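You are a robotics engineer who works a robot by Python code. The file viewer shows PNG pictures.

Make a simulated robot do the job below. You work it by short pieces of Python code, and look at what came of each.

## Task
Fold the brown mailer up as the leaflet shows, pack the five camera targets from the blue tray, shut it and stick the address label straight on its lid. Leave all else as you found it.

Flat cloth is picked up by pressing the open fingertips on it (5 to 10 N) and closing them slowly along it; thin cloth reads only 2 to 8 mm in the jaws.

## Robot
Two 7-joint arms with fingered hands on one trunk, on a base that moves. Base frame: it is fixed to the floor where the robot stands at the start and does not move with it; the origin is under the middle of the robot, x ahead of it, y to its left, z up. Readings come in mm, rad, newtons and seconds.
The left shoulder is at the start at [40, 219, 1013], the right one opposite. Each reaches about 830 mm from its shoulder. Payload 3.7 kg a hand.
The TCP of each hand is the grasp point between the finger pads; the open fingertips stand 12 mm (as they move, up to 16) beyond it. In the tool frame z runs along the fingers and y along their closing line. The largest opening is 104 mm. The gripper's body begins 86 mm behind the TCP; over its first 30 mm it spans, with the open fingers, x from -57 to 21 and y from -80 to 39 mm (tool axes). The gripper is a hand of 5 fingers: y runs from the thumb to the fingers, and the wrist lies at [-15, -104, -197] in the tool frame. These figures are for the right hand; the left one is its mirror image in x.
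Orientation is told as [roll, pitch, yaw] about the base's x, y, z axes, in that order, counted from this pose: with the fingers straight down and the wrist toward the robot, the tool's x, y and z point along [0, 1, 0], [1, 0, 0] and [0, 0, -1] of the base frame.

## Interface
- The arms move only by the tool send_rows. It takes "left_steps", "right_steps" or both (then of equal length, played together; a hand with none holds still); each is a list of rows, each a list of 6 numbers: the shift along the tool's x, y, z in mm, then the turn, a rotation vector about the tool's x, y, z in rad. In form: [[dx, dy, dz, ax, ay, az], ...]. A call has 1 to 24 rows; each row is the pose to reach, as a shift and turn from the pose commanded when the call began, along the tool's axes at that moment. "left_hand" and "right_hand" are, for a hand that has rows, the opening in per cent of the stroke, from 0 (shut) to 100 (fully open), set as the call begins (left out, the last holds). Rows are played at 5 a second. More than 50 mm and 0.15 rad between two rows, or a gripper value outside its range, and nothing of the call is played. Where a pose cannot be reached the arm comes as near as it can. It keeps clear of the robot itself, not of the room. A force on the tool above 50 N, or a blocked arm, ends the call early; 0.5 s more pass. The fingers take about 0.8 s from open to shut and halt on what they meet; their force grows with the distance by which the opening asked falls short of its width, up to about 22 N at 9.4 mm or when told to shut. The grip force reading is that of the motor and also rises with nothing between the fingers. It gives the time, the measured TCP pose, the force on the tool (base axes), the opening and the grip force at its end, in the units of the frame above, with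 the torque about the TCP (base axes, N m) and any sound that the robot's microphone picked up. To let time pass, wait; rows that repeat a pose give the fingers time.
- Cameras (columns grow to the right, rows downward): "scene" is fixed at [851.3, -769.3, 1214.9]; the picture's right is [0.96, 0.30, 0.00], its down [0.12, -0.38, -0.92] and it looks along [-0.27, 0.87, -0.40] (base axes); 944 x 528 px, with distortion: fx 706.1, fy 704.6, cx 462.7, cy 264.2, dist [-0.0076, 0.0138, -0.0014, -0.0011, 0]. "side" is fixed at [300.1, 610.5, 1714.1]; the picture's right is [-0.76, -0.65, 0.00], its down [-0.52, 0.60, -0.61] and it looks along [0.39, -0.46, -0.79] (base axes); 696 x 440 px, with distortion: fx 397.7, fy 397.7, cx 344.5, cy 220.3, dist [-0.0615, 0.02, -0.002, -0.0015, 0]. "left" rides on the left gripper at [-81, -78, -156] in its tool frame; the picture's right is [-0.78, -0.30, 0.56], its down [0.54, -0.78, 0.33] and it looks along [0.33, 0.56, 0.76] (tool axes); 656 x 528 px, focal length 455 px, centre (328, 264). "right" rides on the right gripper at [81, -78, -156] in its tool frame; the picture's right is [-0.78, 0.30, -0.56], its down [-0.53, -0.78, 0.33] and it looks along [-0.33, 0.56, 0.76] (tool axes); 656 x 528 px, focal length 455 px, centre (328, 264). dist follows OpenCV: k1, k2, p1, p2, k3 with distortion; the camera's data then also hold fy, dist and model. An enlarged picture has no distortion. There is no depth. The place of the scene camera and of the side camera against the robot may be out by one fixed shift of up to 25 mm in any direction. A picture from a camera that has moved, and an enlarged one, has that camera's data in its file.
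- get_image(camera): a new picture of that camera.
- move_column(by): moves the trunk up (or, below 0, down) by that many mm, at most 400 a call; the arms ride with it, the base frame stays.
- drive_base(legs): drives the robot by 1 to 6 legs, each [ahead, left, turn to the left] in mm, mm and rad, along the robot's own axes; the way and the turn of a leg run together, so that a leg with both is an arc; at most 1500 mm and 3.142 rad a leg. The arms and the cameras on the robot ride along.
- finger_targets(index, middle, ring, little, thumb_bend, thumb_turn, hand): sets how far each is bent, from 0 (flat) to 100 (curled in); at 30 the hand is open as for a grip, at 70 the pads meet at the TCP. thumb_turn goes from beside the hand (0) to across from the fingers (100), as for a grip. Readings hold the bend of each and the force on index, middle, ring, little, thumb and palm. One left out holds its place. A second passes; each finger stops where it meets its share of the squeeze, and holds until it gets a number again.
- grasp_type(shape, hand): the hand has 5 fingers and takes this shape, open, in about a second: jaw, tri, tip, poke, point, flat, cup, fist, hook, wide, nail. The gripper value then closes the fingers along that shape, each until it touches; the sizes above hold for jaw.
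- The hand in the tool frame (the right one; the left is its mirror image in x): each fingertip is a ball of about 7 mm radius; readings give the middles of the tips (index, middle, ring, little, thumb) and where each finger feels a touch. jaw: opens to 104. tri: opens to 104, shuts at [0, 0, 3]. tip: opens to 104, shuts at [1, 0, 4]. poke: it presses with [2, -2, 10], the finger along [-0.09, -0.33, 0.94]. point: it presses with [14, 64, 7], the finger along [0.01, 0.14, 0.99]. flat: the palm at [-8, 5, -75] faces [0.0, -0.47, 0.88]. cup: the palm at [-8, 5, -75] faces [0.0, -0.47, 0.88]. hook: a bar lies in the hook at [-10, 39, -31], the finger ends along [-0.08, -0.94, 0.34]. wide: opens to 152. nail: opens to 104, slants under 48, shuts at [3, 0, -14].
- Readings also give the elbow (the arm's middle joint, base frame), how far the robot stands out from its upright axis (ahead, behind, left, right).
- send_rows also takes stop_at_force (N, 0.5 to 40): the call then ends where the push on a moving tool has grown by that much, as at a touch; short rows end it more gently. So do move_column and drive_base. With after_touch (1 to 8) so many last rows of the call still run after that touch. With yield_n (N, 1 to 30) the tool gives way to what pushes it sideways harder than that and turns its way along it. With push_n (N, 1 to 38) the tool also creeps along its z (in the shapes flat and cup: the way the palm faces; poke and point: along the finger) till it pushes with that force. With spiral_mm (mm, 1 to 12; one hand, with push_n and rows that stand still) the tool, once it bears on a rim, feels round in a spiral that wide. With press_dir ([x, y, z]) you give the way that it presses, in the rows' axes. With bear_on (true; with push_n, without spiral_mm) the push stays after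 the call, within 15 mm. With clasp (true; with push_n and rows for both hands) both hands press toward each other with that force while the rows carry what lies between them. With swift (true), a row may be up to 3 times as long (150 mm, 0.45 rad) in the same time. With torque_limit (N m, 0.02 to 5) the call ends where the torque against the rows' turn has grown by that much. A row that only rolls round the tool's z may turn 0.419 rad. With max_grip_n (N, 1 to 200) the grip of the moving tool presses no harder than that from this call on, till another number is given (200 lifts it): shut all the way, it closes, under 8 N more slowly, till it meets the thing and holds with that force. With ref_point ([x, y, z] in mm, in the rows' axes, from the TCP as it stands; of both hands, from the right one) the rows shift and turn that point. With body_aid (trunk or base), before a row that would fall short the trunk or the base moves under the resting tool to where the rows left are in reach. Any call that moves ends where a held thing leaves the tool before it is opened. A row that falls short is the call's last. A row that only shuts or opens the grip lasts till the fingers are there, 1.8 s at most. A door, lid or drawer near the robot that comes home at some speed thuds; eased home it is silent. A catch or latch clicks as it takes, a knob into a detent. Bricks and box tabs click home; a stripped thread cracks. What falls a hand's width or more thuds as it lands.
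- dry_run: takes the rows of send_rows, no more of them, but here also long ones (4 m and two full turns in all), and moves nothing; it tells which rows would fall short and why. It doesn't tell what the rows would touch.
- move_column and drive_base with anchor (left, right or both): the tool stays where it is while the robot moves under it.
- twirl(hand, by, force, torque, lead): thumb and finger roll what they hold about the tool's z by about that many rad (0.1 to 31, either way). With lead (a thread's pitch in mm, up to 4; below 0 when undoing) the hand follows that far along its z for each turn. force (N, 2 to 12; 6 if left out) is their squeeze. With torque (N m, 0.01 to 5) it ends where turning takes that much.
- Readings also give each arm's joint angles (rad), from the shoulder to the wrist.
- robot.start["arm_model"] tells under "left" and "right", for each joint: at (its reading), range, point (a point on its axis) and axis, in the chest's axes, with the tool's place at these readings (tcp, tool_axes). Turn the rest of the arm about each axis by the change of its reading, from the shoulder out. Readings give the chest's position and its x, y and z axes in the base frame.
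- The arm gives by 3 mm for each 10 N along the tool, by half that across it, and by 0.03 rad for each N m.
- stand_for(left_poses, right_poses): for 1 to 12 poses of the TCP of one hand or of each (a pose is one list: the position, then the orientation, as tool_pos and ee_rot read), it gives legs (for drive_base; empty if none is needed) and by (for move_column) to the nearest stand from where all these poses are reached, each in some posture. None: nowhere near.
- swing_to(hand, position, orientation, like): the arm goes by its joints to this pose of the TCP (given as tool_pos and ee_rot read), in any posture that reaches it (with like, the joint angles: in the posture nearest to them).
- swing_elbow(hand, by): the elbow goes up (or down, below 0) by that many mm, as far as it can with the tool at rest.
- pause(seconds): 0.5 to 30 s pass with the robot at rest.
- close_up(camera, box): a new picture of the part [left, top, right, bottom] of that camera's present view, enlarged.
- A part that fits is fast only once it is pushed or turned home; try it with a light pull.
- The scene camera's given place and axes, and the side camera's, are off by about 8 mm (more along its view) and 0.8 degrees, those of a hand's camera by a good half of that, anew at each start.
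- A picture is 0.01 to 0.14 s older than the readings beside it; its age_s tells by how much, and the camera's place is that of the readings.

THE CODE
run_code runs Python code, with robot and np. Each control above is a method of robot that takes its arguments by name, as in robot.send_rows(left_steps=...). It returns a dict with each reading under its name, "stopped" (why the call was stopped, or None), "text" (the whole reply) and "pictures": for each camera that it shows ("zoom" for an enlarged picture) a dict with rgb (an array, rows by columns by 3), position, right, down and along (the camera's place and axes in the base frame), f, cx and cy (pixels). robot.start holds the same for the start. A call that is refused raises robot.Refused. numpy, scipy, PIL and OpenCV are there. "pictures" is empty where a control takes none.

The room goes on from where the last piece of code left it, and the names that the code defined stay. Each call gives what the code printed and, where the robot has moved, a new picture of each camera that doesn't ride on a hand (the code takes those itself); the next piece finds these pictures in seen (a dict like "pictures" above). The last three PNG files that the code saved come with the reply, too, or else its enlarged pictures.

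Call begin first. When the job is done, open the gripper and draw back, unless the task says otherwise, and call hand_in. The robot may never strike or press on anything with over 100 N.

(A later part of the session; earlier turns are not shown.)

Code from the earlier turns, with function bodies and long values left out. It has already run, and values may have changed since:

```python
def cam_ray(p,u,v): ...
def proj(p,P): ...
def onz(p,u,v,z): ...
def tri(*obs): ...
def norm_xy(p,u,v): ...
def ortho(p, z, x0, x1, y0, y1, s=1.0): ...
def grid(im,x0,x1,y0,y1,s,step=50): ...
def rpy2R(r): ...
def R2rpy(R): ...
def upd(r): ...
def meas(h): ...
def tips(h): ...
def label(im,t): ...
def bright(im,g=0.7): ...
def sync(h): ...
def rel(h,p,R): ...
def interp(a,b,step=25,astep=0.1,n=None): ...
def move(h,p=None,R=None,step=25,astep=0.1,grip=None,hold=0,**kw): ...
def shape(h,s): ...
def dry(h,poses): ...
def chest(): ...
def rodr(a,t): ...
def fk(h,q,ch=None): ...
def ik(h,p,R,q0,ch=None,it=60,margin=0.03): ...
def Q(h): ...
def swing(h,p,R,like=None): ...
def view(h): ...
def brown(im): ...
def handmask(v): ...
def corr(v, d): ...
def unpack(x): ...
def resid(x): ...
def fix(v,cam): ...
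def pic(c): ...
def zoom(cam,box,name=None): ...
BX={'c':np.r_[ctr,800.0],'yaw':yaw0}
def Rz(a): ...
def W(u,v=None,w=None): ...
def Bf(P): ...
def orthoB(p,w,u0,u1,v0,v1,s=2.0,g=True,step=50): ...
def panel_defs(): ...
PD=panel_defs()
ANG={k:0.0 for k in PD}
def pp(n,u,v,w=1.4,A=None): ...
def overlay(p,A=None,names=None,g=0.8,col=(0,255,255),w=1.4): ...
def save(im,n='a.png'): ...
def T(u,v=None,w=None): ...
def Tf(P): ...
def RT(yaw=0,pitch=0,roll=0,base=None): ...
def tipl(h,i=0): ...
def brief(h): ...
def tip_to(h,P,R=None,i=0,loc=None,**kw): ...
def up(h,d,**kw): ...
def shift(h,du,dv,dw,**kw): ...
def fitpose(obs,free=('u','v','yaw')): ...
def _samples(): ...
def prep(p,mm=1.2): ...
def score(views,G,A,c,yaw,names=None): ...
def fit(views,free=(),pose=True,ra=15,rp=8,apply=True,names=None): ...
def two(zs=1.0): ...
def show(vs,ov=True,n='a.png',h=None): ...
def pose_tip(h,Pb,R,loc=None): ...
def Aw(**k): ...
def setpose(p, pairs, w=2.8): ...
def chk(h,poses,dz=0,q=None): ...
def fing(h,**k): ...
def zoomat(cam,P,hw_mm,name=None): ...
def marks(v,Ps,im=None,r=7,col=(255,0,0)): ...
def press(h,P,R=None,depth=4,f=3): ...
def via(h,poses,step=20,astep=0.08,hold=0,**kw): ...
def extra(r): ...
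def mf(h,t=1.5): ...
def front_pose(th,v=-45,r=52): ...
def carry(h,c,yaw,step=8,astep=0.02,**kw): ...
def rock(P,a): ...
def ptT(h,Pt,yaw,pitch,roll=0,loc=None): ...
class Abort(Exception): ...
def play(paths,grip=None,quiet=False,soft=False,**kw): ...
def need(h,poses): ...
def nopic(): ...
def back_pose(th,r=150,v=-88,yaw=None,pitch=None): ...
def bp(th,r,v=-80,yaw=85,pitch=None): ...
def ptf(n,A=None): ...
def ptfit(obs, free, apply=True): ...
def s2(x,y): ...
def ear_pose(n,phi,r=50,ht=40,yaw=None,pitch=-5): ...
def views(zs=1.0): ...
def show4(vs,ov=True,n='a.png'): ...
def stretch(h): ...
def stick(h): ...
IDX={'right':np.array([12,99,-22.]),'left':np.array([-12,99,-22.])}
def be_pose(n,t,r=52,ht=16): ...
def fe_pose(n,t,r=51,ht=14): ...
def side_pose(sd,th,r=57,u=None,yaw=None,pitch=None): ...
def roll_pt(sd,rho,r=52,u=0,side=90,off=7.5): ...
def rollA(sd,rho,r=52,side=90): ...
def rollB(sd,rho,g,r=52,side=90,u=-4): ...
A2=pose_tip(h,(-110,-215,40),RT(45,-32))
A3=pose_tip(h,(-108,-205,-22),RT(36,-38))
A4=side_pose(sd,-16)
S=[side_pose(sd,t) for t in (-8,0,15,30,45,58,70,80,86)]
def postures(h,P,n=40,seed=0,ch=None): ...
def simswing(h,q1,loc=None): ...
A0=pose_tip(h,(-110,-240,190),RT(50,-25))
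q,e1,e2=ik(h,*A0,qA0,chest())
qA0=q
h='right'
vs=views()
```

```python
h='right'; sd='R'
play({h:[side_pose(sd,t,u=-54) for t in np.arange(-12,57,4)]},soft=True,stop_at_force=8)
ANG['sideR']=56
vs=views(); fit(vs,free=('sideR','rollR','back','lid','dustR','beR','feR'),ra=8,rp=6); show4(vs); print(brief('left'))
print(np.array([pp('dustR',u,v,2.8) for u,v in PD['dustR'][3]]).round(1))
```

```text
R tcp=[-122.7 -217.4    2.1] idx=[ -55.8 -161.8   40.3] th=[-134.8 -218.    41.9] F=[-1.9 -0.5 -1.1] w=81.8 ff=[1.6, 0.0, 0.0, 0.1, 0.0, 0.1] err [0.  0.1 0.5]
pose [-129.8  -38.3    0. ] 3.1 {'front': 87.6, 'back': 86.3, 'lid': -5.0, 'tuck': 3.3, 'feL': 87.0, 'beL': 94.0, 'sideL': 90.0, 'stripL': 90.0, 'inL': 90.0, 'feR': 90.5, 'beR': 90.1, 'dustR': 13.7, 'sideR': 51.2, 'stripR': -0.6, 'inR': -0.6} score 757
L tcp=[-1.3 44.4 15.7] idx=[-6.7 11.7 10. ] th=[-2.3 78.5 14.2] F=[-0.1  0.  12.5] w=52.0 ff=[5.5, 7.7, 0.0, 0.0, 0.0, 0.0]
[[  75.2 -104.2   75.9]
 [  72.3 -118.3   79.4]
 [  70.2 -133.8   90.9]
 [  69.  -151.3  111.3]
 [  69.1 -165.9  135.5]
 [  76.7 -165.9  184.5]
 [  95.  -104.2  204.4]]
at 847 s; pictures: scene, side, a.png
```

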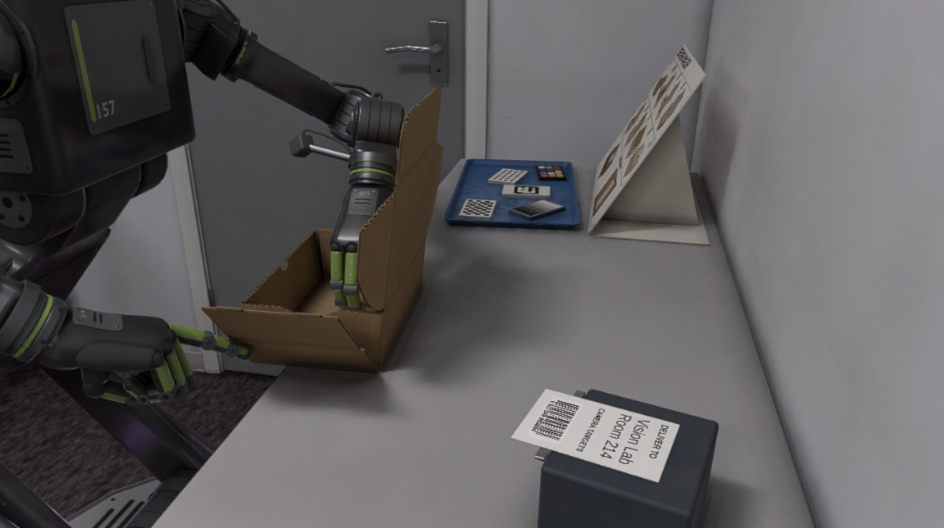

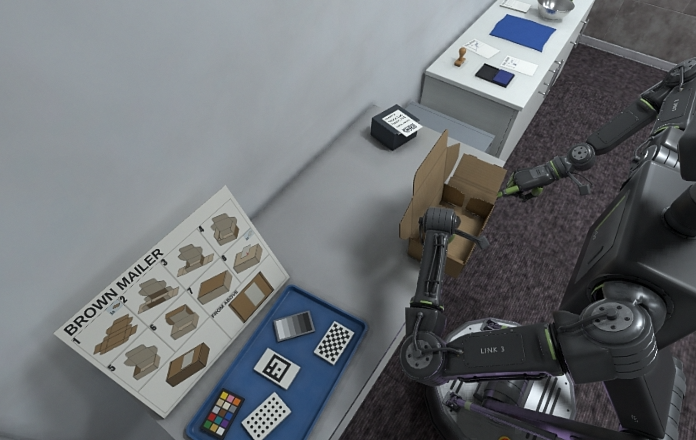

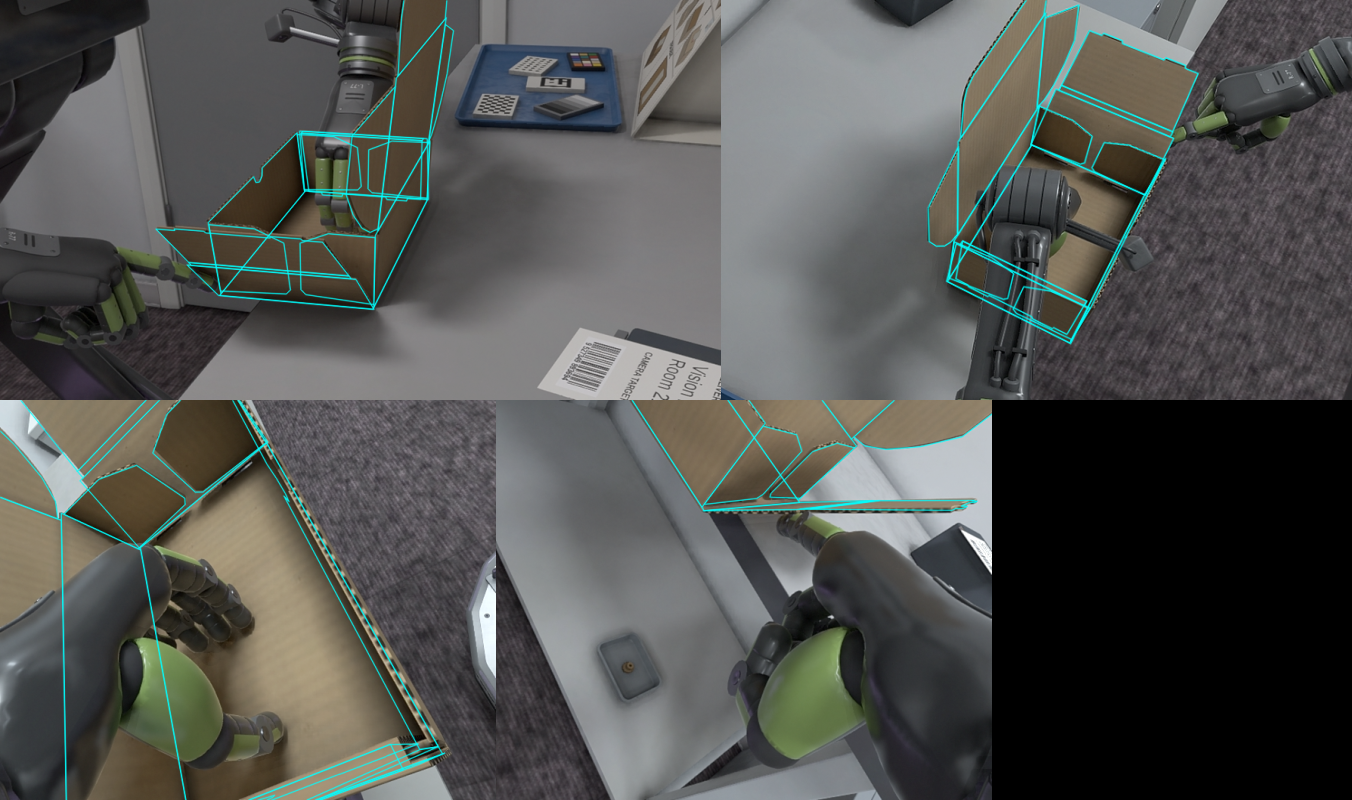

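```python
h='right'; sd='R'
ths=np.arange(58,79,2.)
play({h:[side_pose(sd,t,u=np.interp(t,[56,88],[-54,-15])) for t in ths]},soft=True,stop_at_force=7)
ANG['sideR']=74
vs=views(); fit(vs,free=('sideR','rollR','back','lid','dustR','beR','feR'),ra=8,rp=6); show4(vs); print(brief('left'))
print(np.array([pp('dustR',u,v,2.8) for u,v in PD['dustR'][3]]).round(1))
```

```text
R tcp=[ -69.5 -219.6   13.4] idx=[ -21.3 -142.8   59.7] th=[ -80.7 -224.5   53.1] F=[-0.5 -0.7  0.6] w=86.1 ff=[1.3, 0.0, 0.0, 0.0, 0.1, 0.0] err [ 0.8 -1.   0.2]
pose [-130.6  -36.6    0. ] 3.3 {'front': 87.6, 'back': 86.5, 'lid': -6.3, 'tuck': 3.3, 'feL': 87.0, 'beL': 94.0, 'sideL': 90.0, 'stripL': 90.0, 'inL': 90.0, 'feR': 86.9, 'beR': 87.0, 'dustR': 16.2, 'sideR': 75.4, 'stripR': -1.3, 'inR': -1.3} score 676
L tcp=[-0.7 42.5 16.1] idx=[-6.2  9.8 10.4] th=[-1.6 76.6 14.6] F=[-1.8  0.2 14.5] w=51.0 ff=[8.3, 5.7, 0.0, 0.0, 0.0, 0.1]
[[  75.  -104.1   76. ]
 [  71.6 -118.    79.6]
 [  69.  -133.4   91.2]
 [  67.5 -150.7  111.8]
 [  67.5 -165.1  136.1]
 [  75.9 -165.1  184.9]
 [  97.1 -104.1  204.1]]
at 850 s; pictures: scene, side, a.png
```

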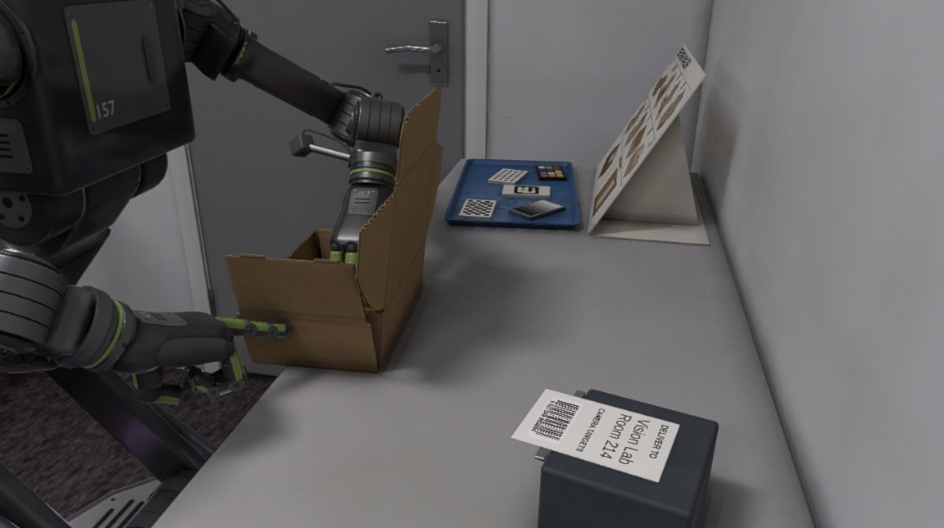

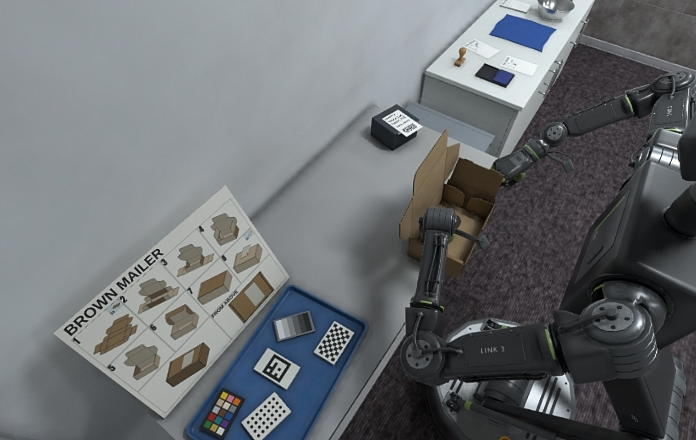

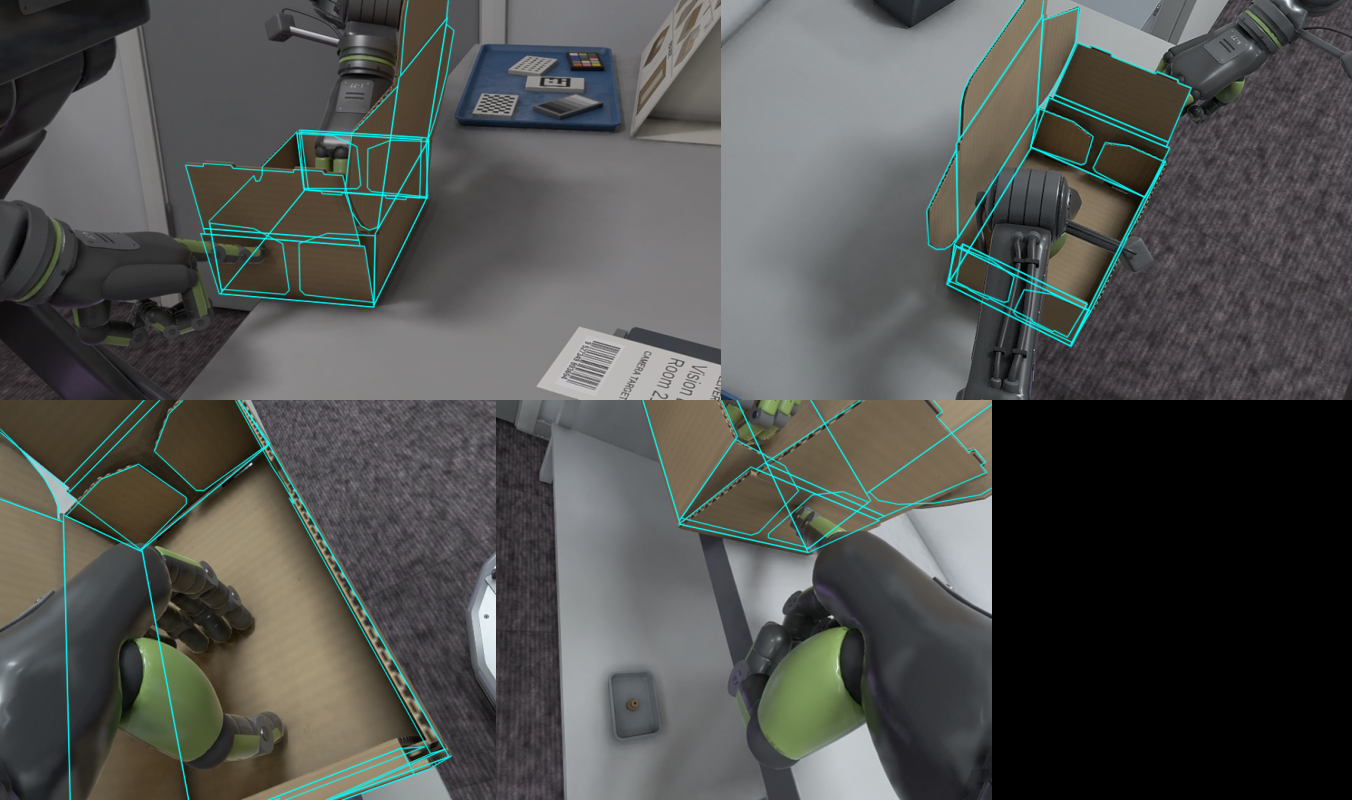

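```python
h='right'; sd='R'
play({h:[side_pose(sd,t,u=np.interp(t,[56,88],[-54,-15])) for t in np.arange(80,89,2.)]},soft=True,stop_at_force=7)
def rollA2(sd,rho,r=52,side=90,u=-8):
    s=1 if sd=='L' else -1; h='left' if s>0 else 'right'
    return pose_tip(h,roll_pt(sd,rho,r,side=side,u=u),RT(-s*82,np.interp(rho,[0,105],[-8,26])))
RA=[rollA2(sd,r_) for r_ in (0,30,60,90,105)]
chk(h,RA); print(dry(h,RA).split('\n')[0])
for P in RA: print(Bf(P[0]+P[1]@IDX[h]).round(1))
ANG['sideR']=86
vs=views(); fit(vs,free=('sideR','rollR','back','lid'),ra=8,rp=6); show4(vs); print(brief('left'))
```

```text
R tcp=[ -40.4 -215.1   18.2] idx=[ -11.1 -125.8   70.7] th=[ -50.8 -221.8   57.9] F=[ 1.5 -3.1  1.2] w=89.5 ff=[3.5, 0.0, 0.0, 0.1, 0.0, 0.0] err [ 2.8 -0.   2.2]
 q [ 0.54  1.14 -0.44  1.82  1.92 -1.4  -1.04] err 0.1 0.0 elbow [-392. -489.  217.] wrist [-123. -389.  278.]
 q [ 0.73  1.07 -0.55  1.93  1.75 -1.49 -0.81] err 0.0 0.0 elbow [-360. -477.  219.] wrist [-123. -332.  311.]
 q [ 0.87  0.96 -0.68  1.99  1.59 -1.62 -0.62] err 0.1 0.0 elbow [-324. -457.  216.] wrist [-121. -275.  326.]
 q [ 0.96  0.85 -0.8   2.    1.46 -1.74 -0.5 ] err 0.1 0.0 elbow [-293. -433.  214.] wrist [-119. -224.  325.]
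 q [ 0.99  0.8  -0.86  2.    1.4  -1.79 -0.46] err 0.0 0.0 elbow [-280. -422.  213.] wrist [-117. -203.  320.]
every row is in reach
[  -8.  -124.4  132.9]
[ -8.  -95.5 130.2]
[ -8.  -71.7 113.7]
[ -8.  -58.9  87.9]
[ -8.  -57.8  73.5]
pose [-129.8  -39.3    0. ] 3.1 {'front': 87.6, 'back': 86.5, 'lid': -6.1, 'tuck': 3.3, 'feL': 87.0, 'beL': 94.0, 'sideL': 90.0, 'stripL': 90.0, 'inL': 90.0, 'feR': 86.9, 'beR': 87.0, 'dustR': 16.2, 'sideR': 91.4, 'stripR': 0.8, 'inR': 0.8} score 666
L tcp=[-0.9 45.1 15.8] idx=[-6.4 12.4 10.1] th=[-2.  79.1 14.3] F=[ 0.7  0.5 13.3] w=51.7 ff=[6.6, 6.6, 0.0, 0.0, 0.0, 0.0]
at 851 s; pictures: scene, side, a.png
```

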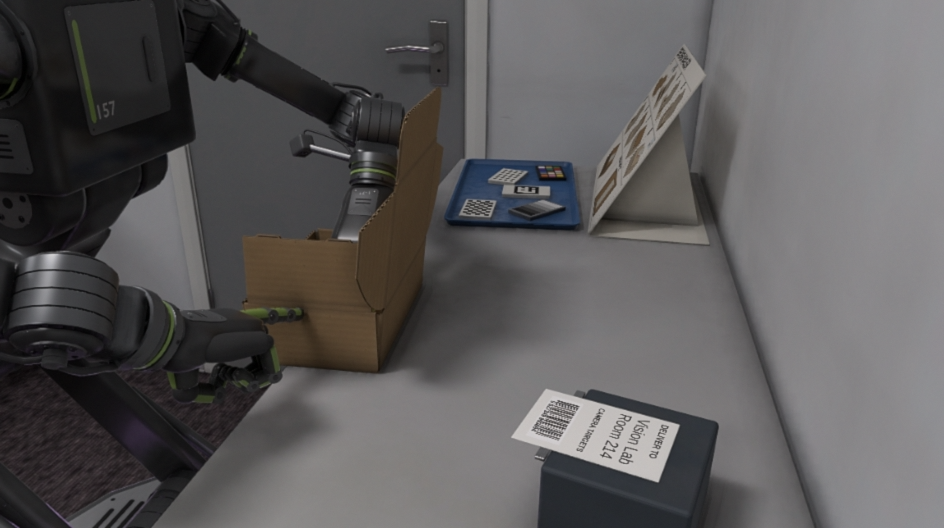

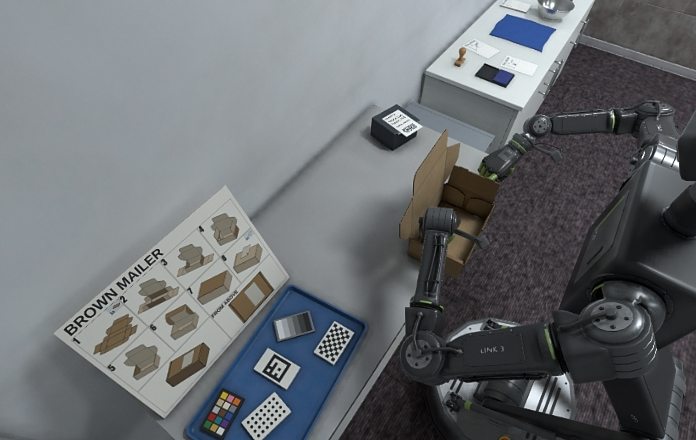

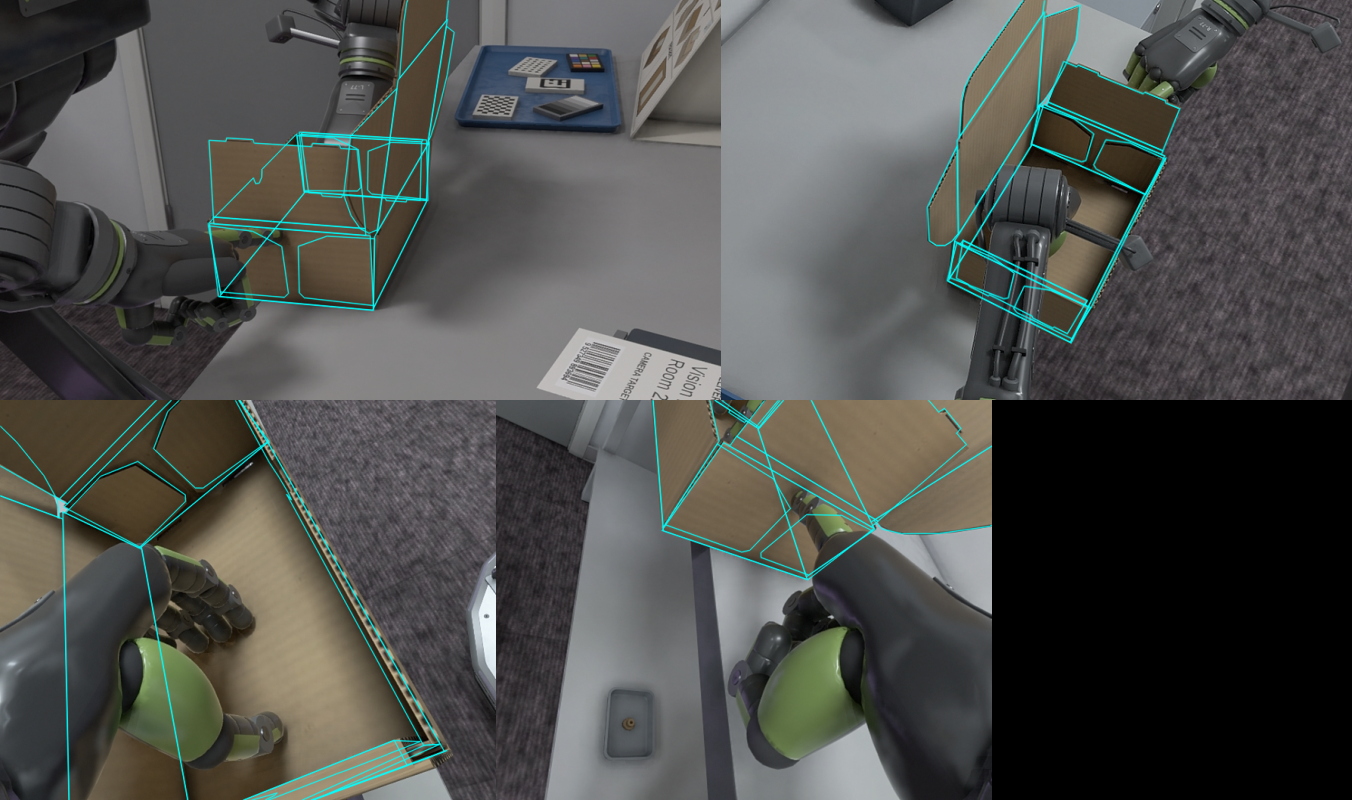

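```python
h='right'; sd='R'
via(h,[pose_tip(h,(-14,-133,80),RT(68,-11)), rollA2(sd,0,side=84)],step=8,astep=0.05,stop_at_force=7)
play({h:[rollA2(sd,r_,side=np.interp(r_,[0,20],[85,90])) for r_ in np.arange(0,66,5.)]},soft=True,stop_at_force=7)
ANG['sideR']=89; ANG['stripR']=32; ANG['inR']=32
vs=views(); fit(vs,free=('sideR','rollR','stripR','back','lid'),ra=10,rp=5); show4(vs); print(brief('left'))
```

```text
R tcp=[  -9.5 -233.4   97. ] idx=[ -11.  -146.4  126.3] th=[ -17.1 -240.   137.3] F=[-0.7 -0.4  0.2] w=79.1 ff=[0.5, 0.0, 0.0, 0.0, 0.0, 0.0] err [-0.1  0.4  1.3]
R tcp=[  -9.8 -169.6  111.4] idx=[ -4.1 -62.4 120.9] th=[ -15.4 -161.7  151.8] F=[-0.7  0.8  1.3] w=89.4 ff=[1.7, 0.1, 0.0, 0.0, 0.0, 0.1] err [0.4 1.1 0.6]
pose [-129.8  -38.5    0. ] 3.1 {'front': 87.6, 'back': 86.5, 'lid': -6.1, 'tuck': 3.3, 'feL': 87.0, 'beL': 94.0, 'sideL': 90.0, 'stripL': 90.0, 'inL': 90.0, 'feR': 86.9, 'beR': 87.0, 'dustR': 16.2, 'sideR': 91.5, 'stripR': 27.6, 'inR': 27.6} score 693
L tcp=[-1.4 44.7 15.8] idx=[-6.9 12.  10.1] th=[-2.3 78.8 14.2] F=[-1.4 -0.4 13.9] w=51.8 ff=[4.9, 9.0, 0.1, 0.0, 0.1, 0.2]
at 860 s; pictures: scene, side, a.png
```

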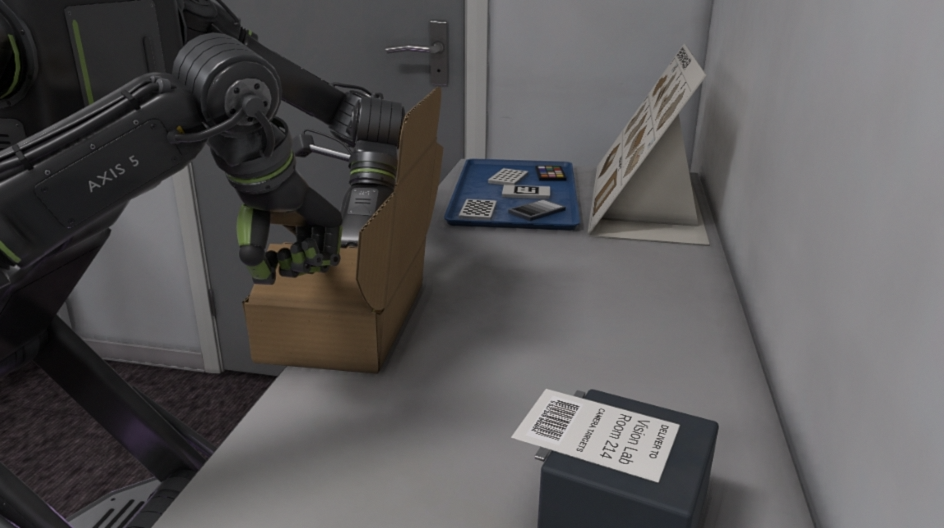

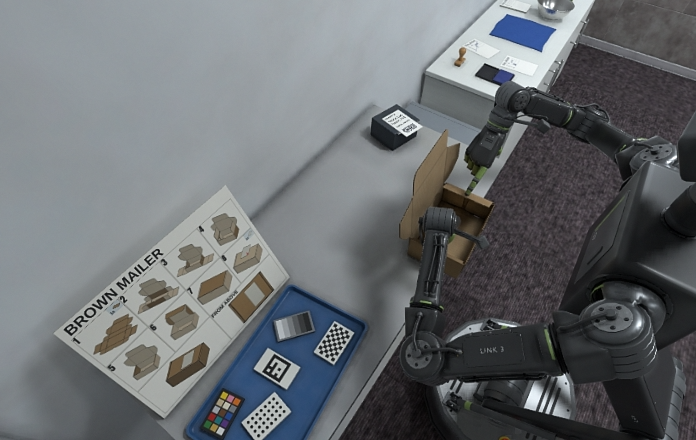

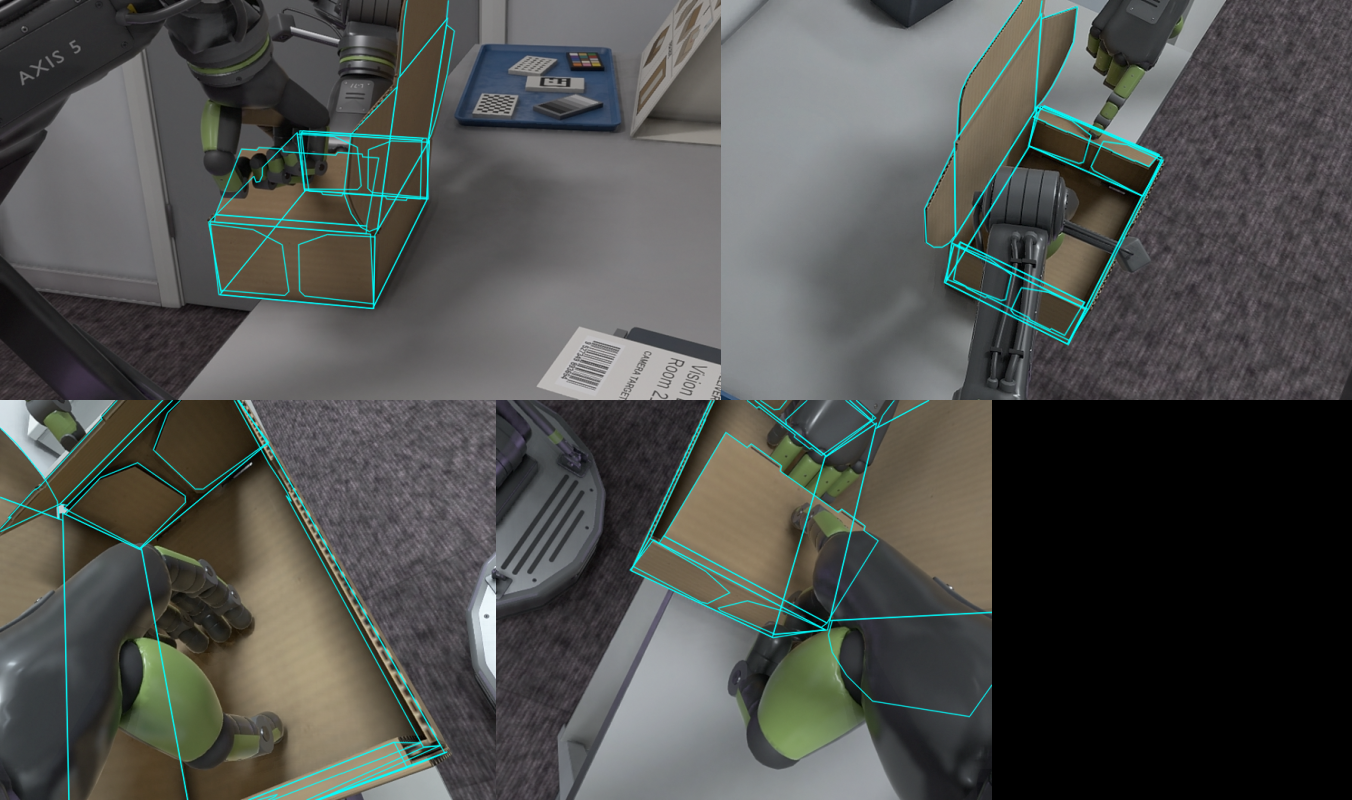

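```python
h='right'; sd='R'
play({h:[rollA2(sd,r_,r=np.interp(r_,[68,80],[50,45])) for r_ in np.arange(70,106,5.)]},soft=True,stop_at_force=7)
ANG['sideR']=90; ANG['stripR']=46; ANG['inR']=46
vs=views(); fit(vs,free=('rollR','stripR','back','lid','front'),ra=10,rp=5); show4(vs); print(brief('left'))
```

```text
R tcp=[ -11.5 -162.5  100.1] idx=[-13.3 -65.   79.1] th=[ -15.6 -145.8  137.9] F=[-1.7  0.4  1.3] w=83.6 ff=[2.0, 0.0, 0.0, 0.1, 0.0, 0.1] err [-1.7  1.4  1.2]
pose [-130.  -37.    0.] 3.1 {'front': 86.2, 'back': 86.5, 'lid': -6.1, 'tuck': 3.3, 'feL': 87.0, 'beL': 94.0, 'sideL': 90.0, 'stripL': 90.0, 'inL': 90.0, 'feR': 86.9, 'beR': 87.0, 'dustR': 16.2, 'sideR': 90.0, 'stripR': 47.1, 'inR': 49.1} score 657
L tcp=[-0.8 43.2 16.1] idx=[-6.3 10.5 10.5] th=[-1.8 77.2 14.5] F=[-0.  -0.9 13.9] w=51.6 ff=[9.9, 4.2, 0.1, 0.0, 0.1, 0.0]
at 862 s; pictures: scene, side, a.png
```

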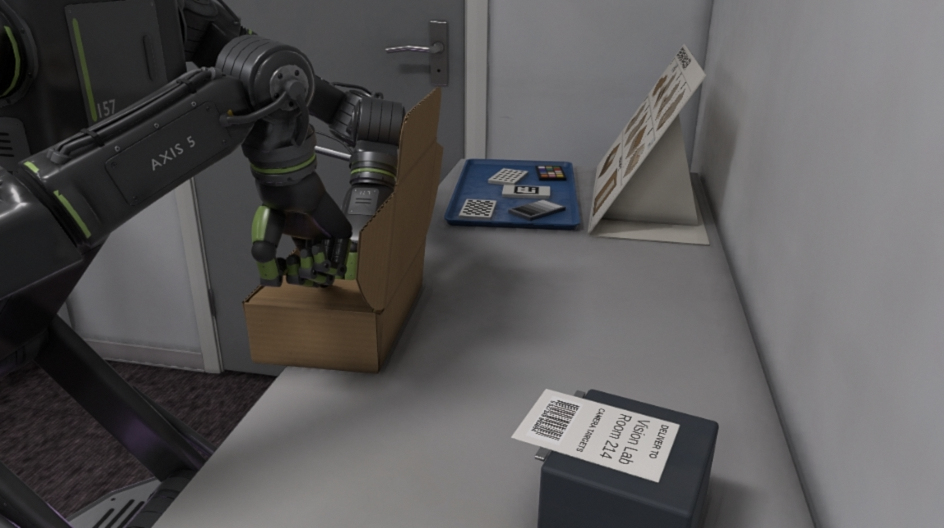

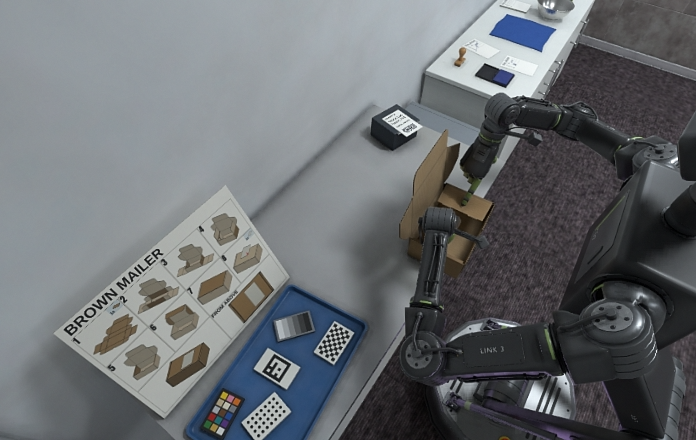

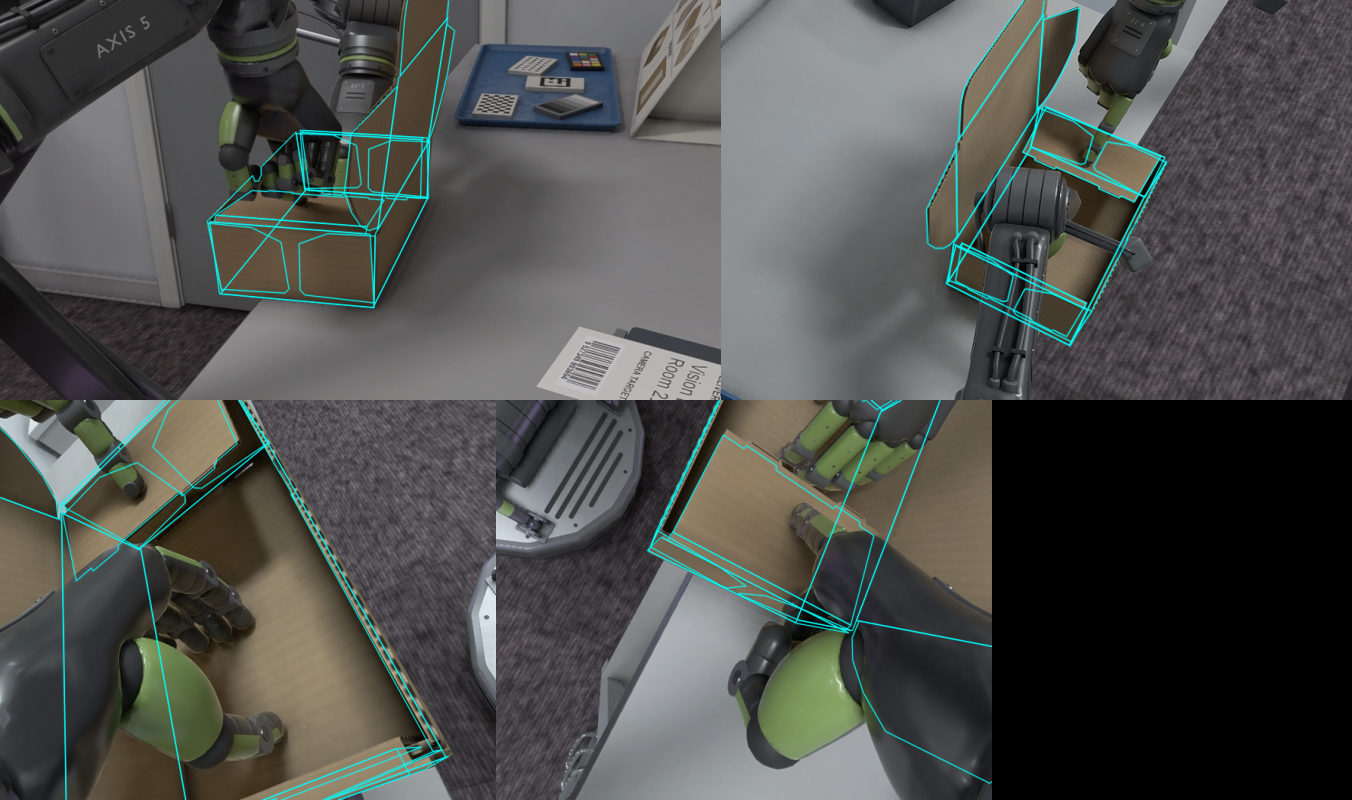

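```python
h='right'; sd='R'
via(h,[rollA2(sd,70,r=48),rollA2(sd,40,r=50,side=84),rollA2(sd,22,r=50,side=66),pose_tip(h,(-12,-200,150),RT(85,0))],step=9,astep=0.06)
move(h,W(-15,-250,215),RT(90,0)); shape(h,'jaw'); move(h,grip=65,hold=3)
ANG['sideR']=65; ANG['stripR']=14; ANG['inR']=14
vs=views(); fit(vs,free=('sideR','rollR','stripR','back','lid','front','dustR'),ra=14,rp=5); show4(vs); print(brief('left'))
```

```text
R tcp=[  -7.3 -299.2  129.5] idx=[ -11.6 -202.3  154.8] th=[ -14.2 -300.7  170.5] F=[ 0.4 -0.3  0.4] w=84.5 ff=[0.0, 0.1, 0.0, 0.1, 0.0, 0.0] err [1.4 0.5 1.5]
R tcp=[ -17.2 -249.9  214.6] idx=[ -29.7 -153.7  239.9] th=[ -23.7 -251.9  255.6] F=[ 0.1 -0.4  0. ] w=84.3 ff=[0.1, 0.0, 0.1, 0.0, 0.1, 0.0] err [-2.2  0.1 -0.4]
R tcp=[ -16.9 -249.7  214.5] idx=[ -23.1 -209.1  210.7] th=[ -17.3 -290.6  211.2] F=[-0.5 -0.1 -0.7] w=66.8 ff=[0.1, 0.0, 0.0, 0.0, 0.0, 0.1] err [-1.9  0.3 -0.5]
pose [-131.   -36.7    0. ] 3.1 {'front': 88.0, 'back': 86.1, 'lid': -5.7, 'tuck': 3.3, 'feL': 87.0, 'beL': 94.0, 'sideL': 90.0, 'stripL': 90.0, 'inL': 90.0, 'feR': 86.9, 'beR': 87.0, 'dustR': 14.2, 'sideR': 68.6, 'stripR': 28.7, 'inR': 25.6} score 800
L tcp=[ 0.1 42.5 15.9] idx=[-5.4  9.8 10.3] th=[-0.9 76.5 14.3] F=[-1.  -0.9 14.6] w=51.5 ff=[9.7, 5.0, 0.1, 0.1, 0.0, 0.1]
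at 871 s; pictures: scene, side, a.png
```

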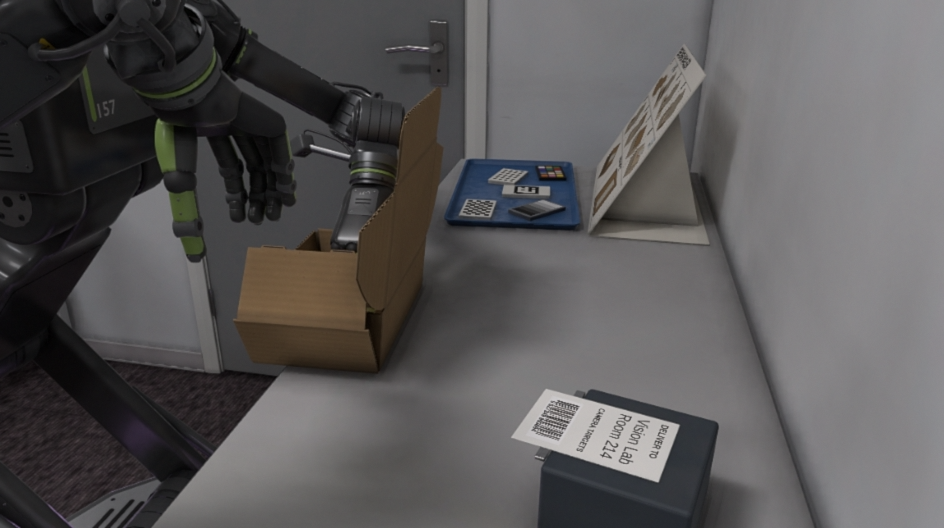

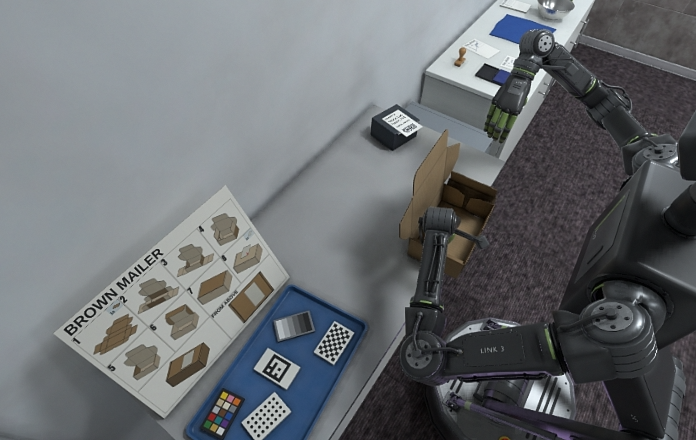

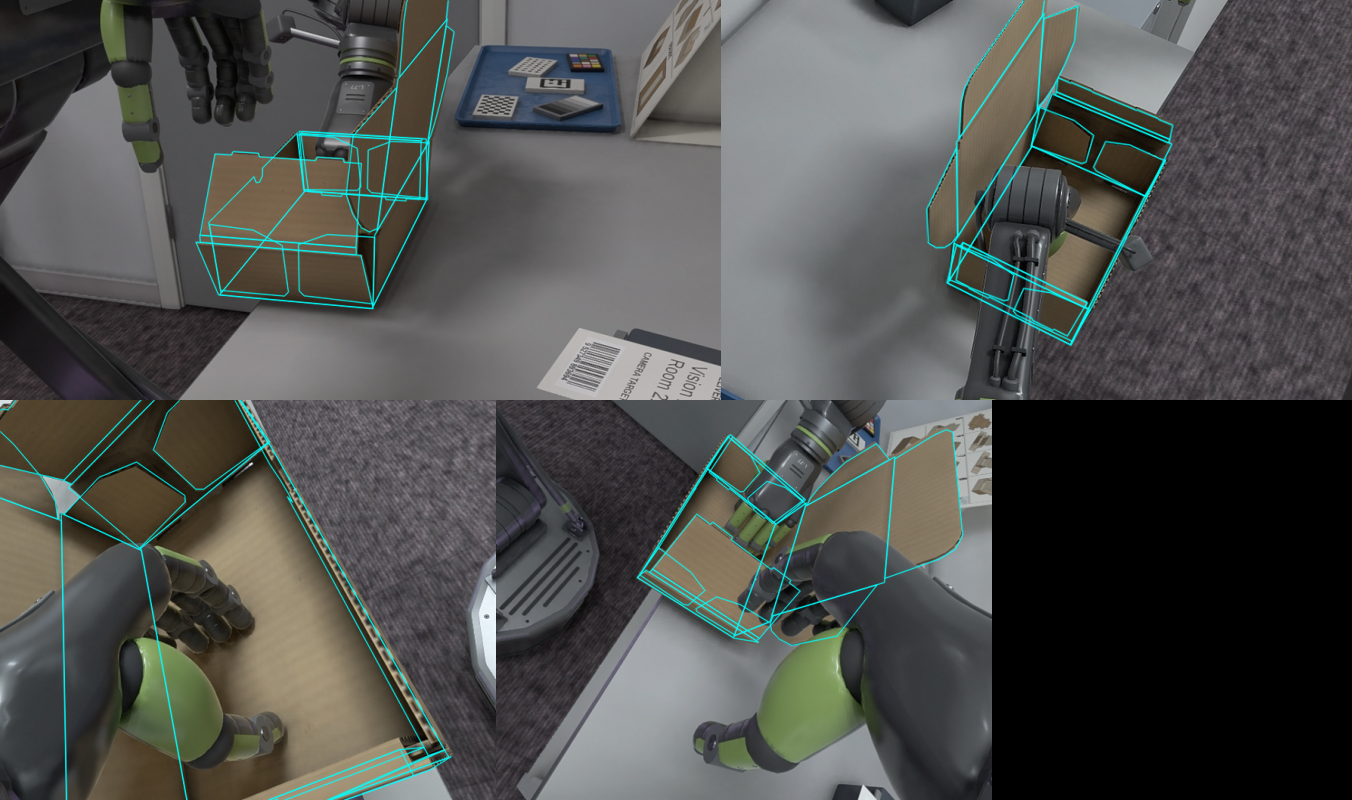

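```python
h='right'; sd='R'
P0=rollB(sd,46,65,side=64); Pa=(P0[0]+Rz(BX['yaw'])@[0,-25,25],P0[1])
seq=[rollB(sd,r_,65,side=s_) for s_,r_ in ((68,50),(72,53),(76,56),(80,58),(84,60),(88,62),(90,65))]+[rollB(sd,r_,65) for r_ in np.arange(71,121,7.)]
need(h,[Pa,P0]+seq)
via(h,[Pa,P0],step=15)
play({h:seq},soft=True,stop_at_force=9)
ANG['sideR']=90; ANG['stripR']=59; ANG['inR']=59
vs=views(); fit(vs,free=('rollR','stripR','back','lid','front'),ra=10,rp=5); show4(vs); print(brief('left'))
```

```text
R tcp=[ -12.7 -180.4  129.1] idx=[ -18.8 -139.7  125.3] th=[ -13.2 -221.3  125.8] F=[ 0.5 -0.7 -0.1] w=66.8 ff=[0.0, 0.1, 0.1, 0.1, 0.0, 0.0] err [ 2.3 -1.2  0.2]
R tcp=[ -16.  -100.8   62. ] idx=[-22.1 -60.2  58.5] th=[ -16.  -142.7   58.9] F=[ 0.8 -0.1  2.1] w=66.9 ff=[0.0, 2.1, 0.0, 0.0, 0.1, 0.0] err [-1.   0.3 -0.9]
pose [-130.5  -37.1    0. ] 3.0 {'front': 87.8, 'back': 85.9, 'lid': -4.3, 'tuck': 3.3, 'feL': 87.0, 'beL': 94.0, 'sideL': 90.0, 'stripL': 90.0, 'inL': 90.0, 'feR': 86.9, 'beR': 87.0, 'dustR': 14.2, 'sideR': 90.0, 'stripR': 58.6, 'inR': 58.6} score 685
L tcp=[-0.8 42.9 15.8] idx=[-6.2 10.2 10.2] th=[-1.9 77.  14.2] F=[-1.4 -1.3 14.4] w=51.7 ff=[5.3, 8.5, 0.0, 0.1, 0.1, 0.1]
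at 878 s; pictures: scene, side, a.png
```

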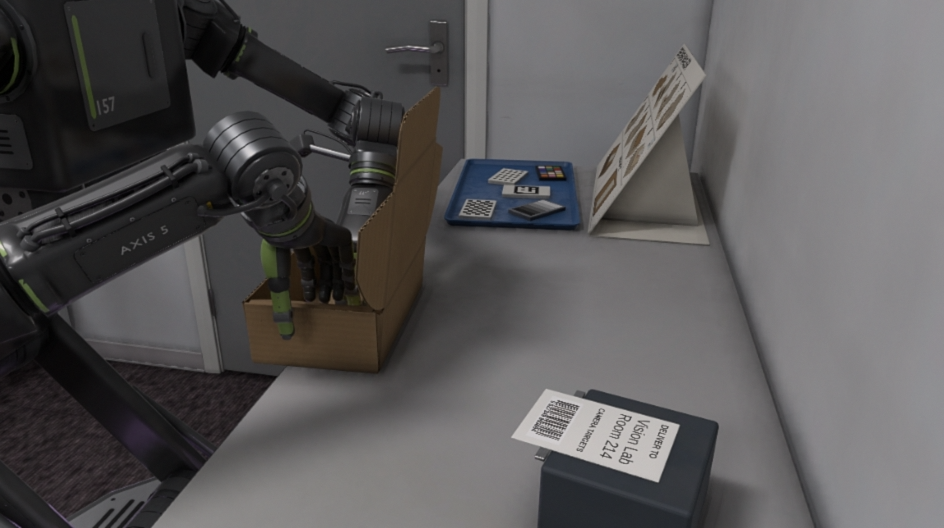

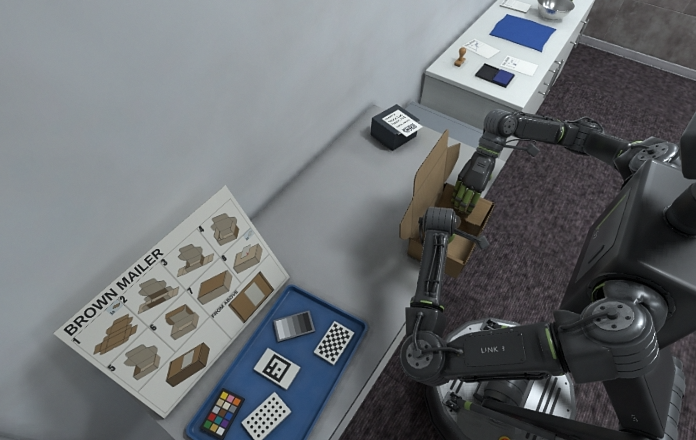

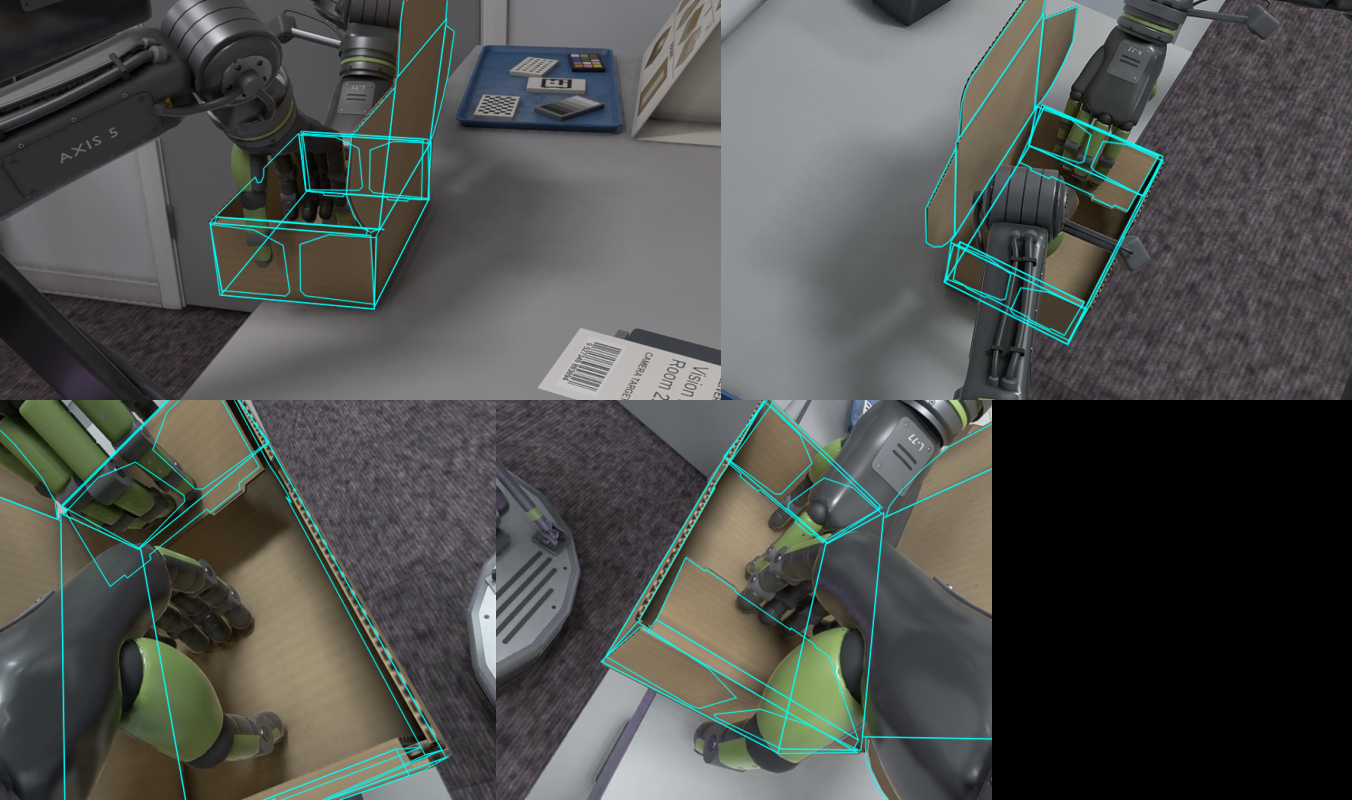

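```python
h='right'; sd='R'
for rho,g in ((130,55),(138,46),(148,38),(158,30)):
    move(h,*rollB(sd,rho,g),step=4,grip=g,hold=1,stop_at_force=10)
ANG['stripR']=77; ANG['inR']=77
vs=views(); fit(vs,free=('rollR','stripR','sideR','back','front'),ra=8,rp=4); show4(vs); print(brief('left'))
```

```text
R tcp=[-14.3 -98.9  53.6] idx=[-19.8 -65.1  49.6] th=[ -14.4 -135.1   50.3] F=[-1.2  1.1  1.6] w=56.9 ff=[0.3, 1.5, 0.0, 0.1, 0.0, 0.0] err [ 0.7  0.8 -0.4]
R tcp=[-13.3 -98.7  47.8] idx=[-18.8 -68.4  43.6] th=[ -13.5 -132.    44.8] F=[-0.3  1.5  1.8] w=48.0 ff=[0.6, 1.1, 0.0, 0.0, 0.0, 0.0] err [1.7 0.2 0.3]
R tcp=[ -14.2 -101.4   40. ] idx=[-20.1 -76.2  36.1] th=[ -14.  -125.6   36.9] F=[-0.8  0.   2.3] w=36.2 ff=[1.7, 0.5, 0.4, 0.1, 3.4, 0.0] err [ 0.8 -0.5 -0.3]
R tcp=[ -14.  -103.9   33.8] idx=[-20.  -81.5  30.2] th=[ -14.6 -124.3   31.8] F=[ 0.2 -0.4  2.5] w=30.6 ff=[1.4, 0.5, 0.0, 0.1, 2.3, 0.1] err [ 1.   0.1 -0.5]
pose [-131.1  -38.5    0. ] 2.8 {'front': 88.4, 'back': 87.0, 'lid': -4.3, 'tuck': 3.3, 'feL': 87.0, 'beL': 94.0, 'sideL': 90.0, 'stripL': 90.0, 'inL': 90.0, 'feR': 86.9, 'beR': 87.0, 'dustR': 14.2, 'sideR': 94.3, 'stripR': 73.0, 'inR': 76.9} score 643
L tcp=[ 0.  44.1 15.7] idx=[-5.3 11.4 10. ] th=[-1.2 78.2 14.1] F=[-0.5 -1.4 13.1] w=51.8 ff=[4.5, 9.3, 0.1, 0.0, 0.0, 0.0]
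at 883 s; pictures: scene, side, a.png
```

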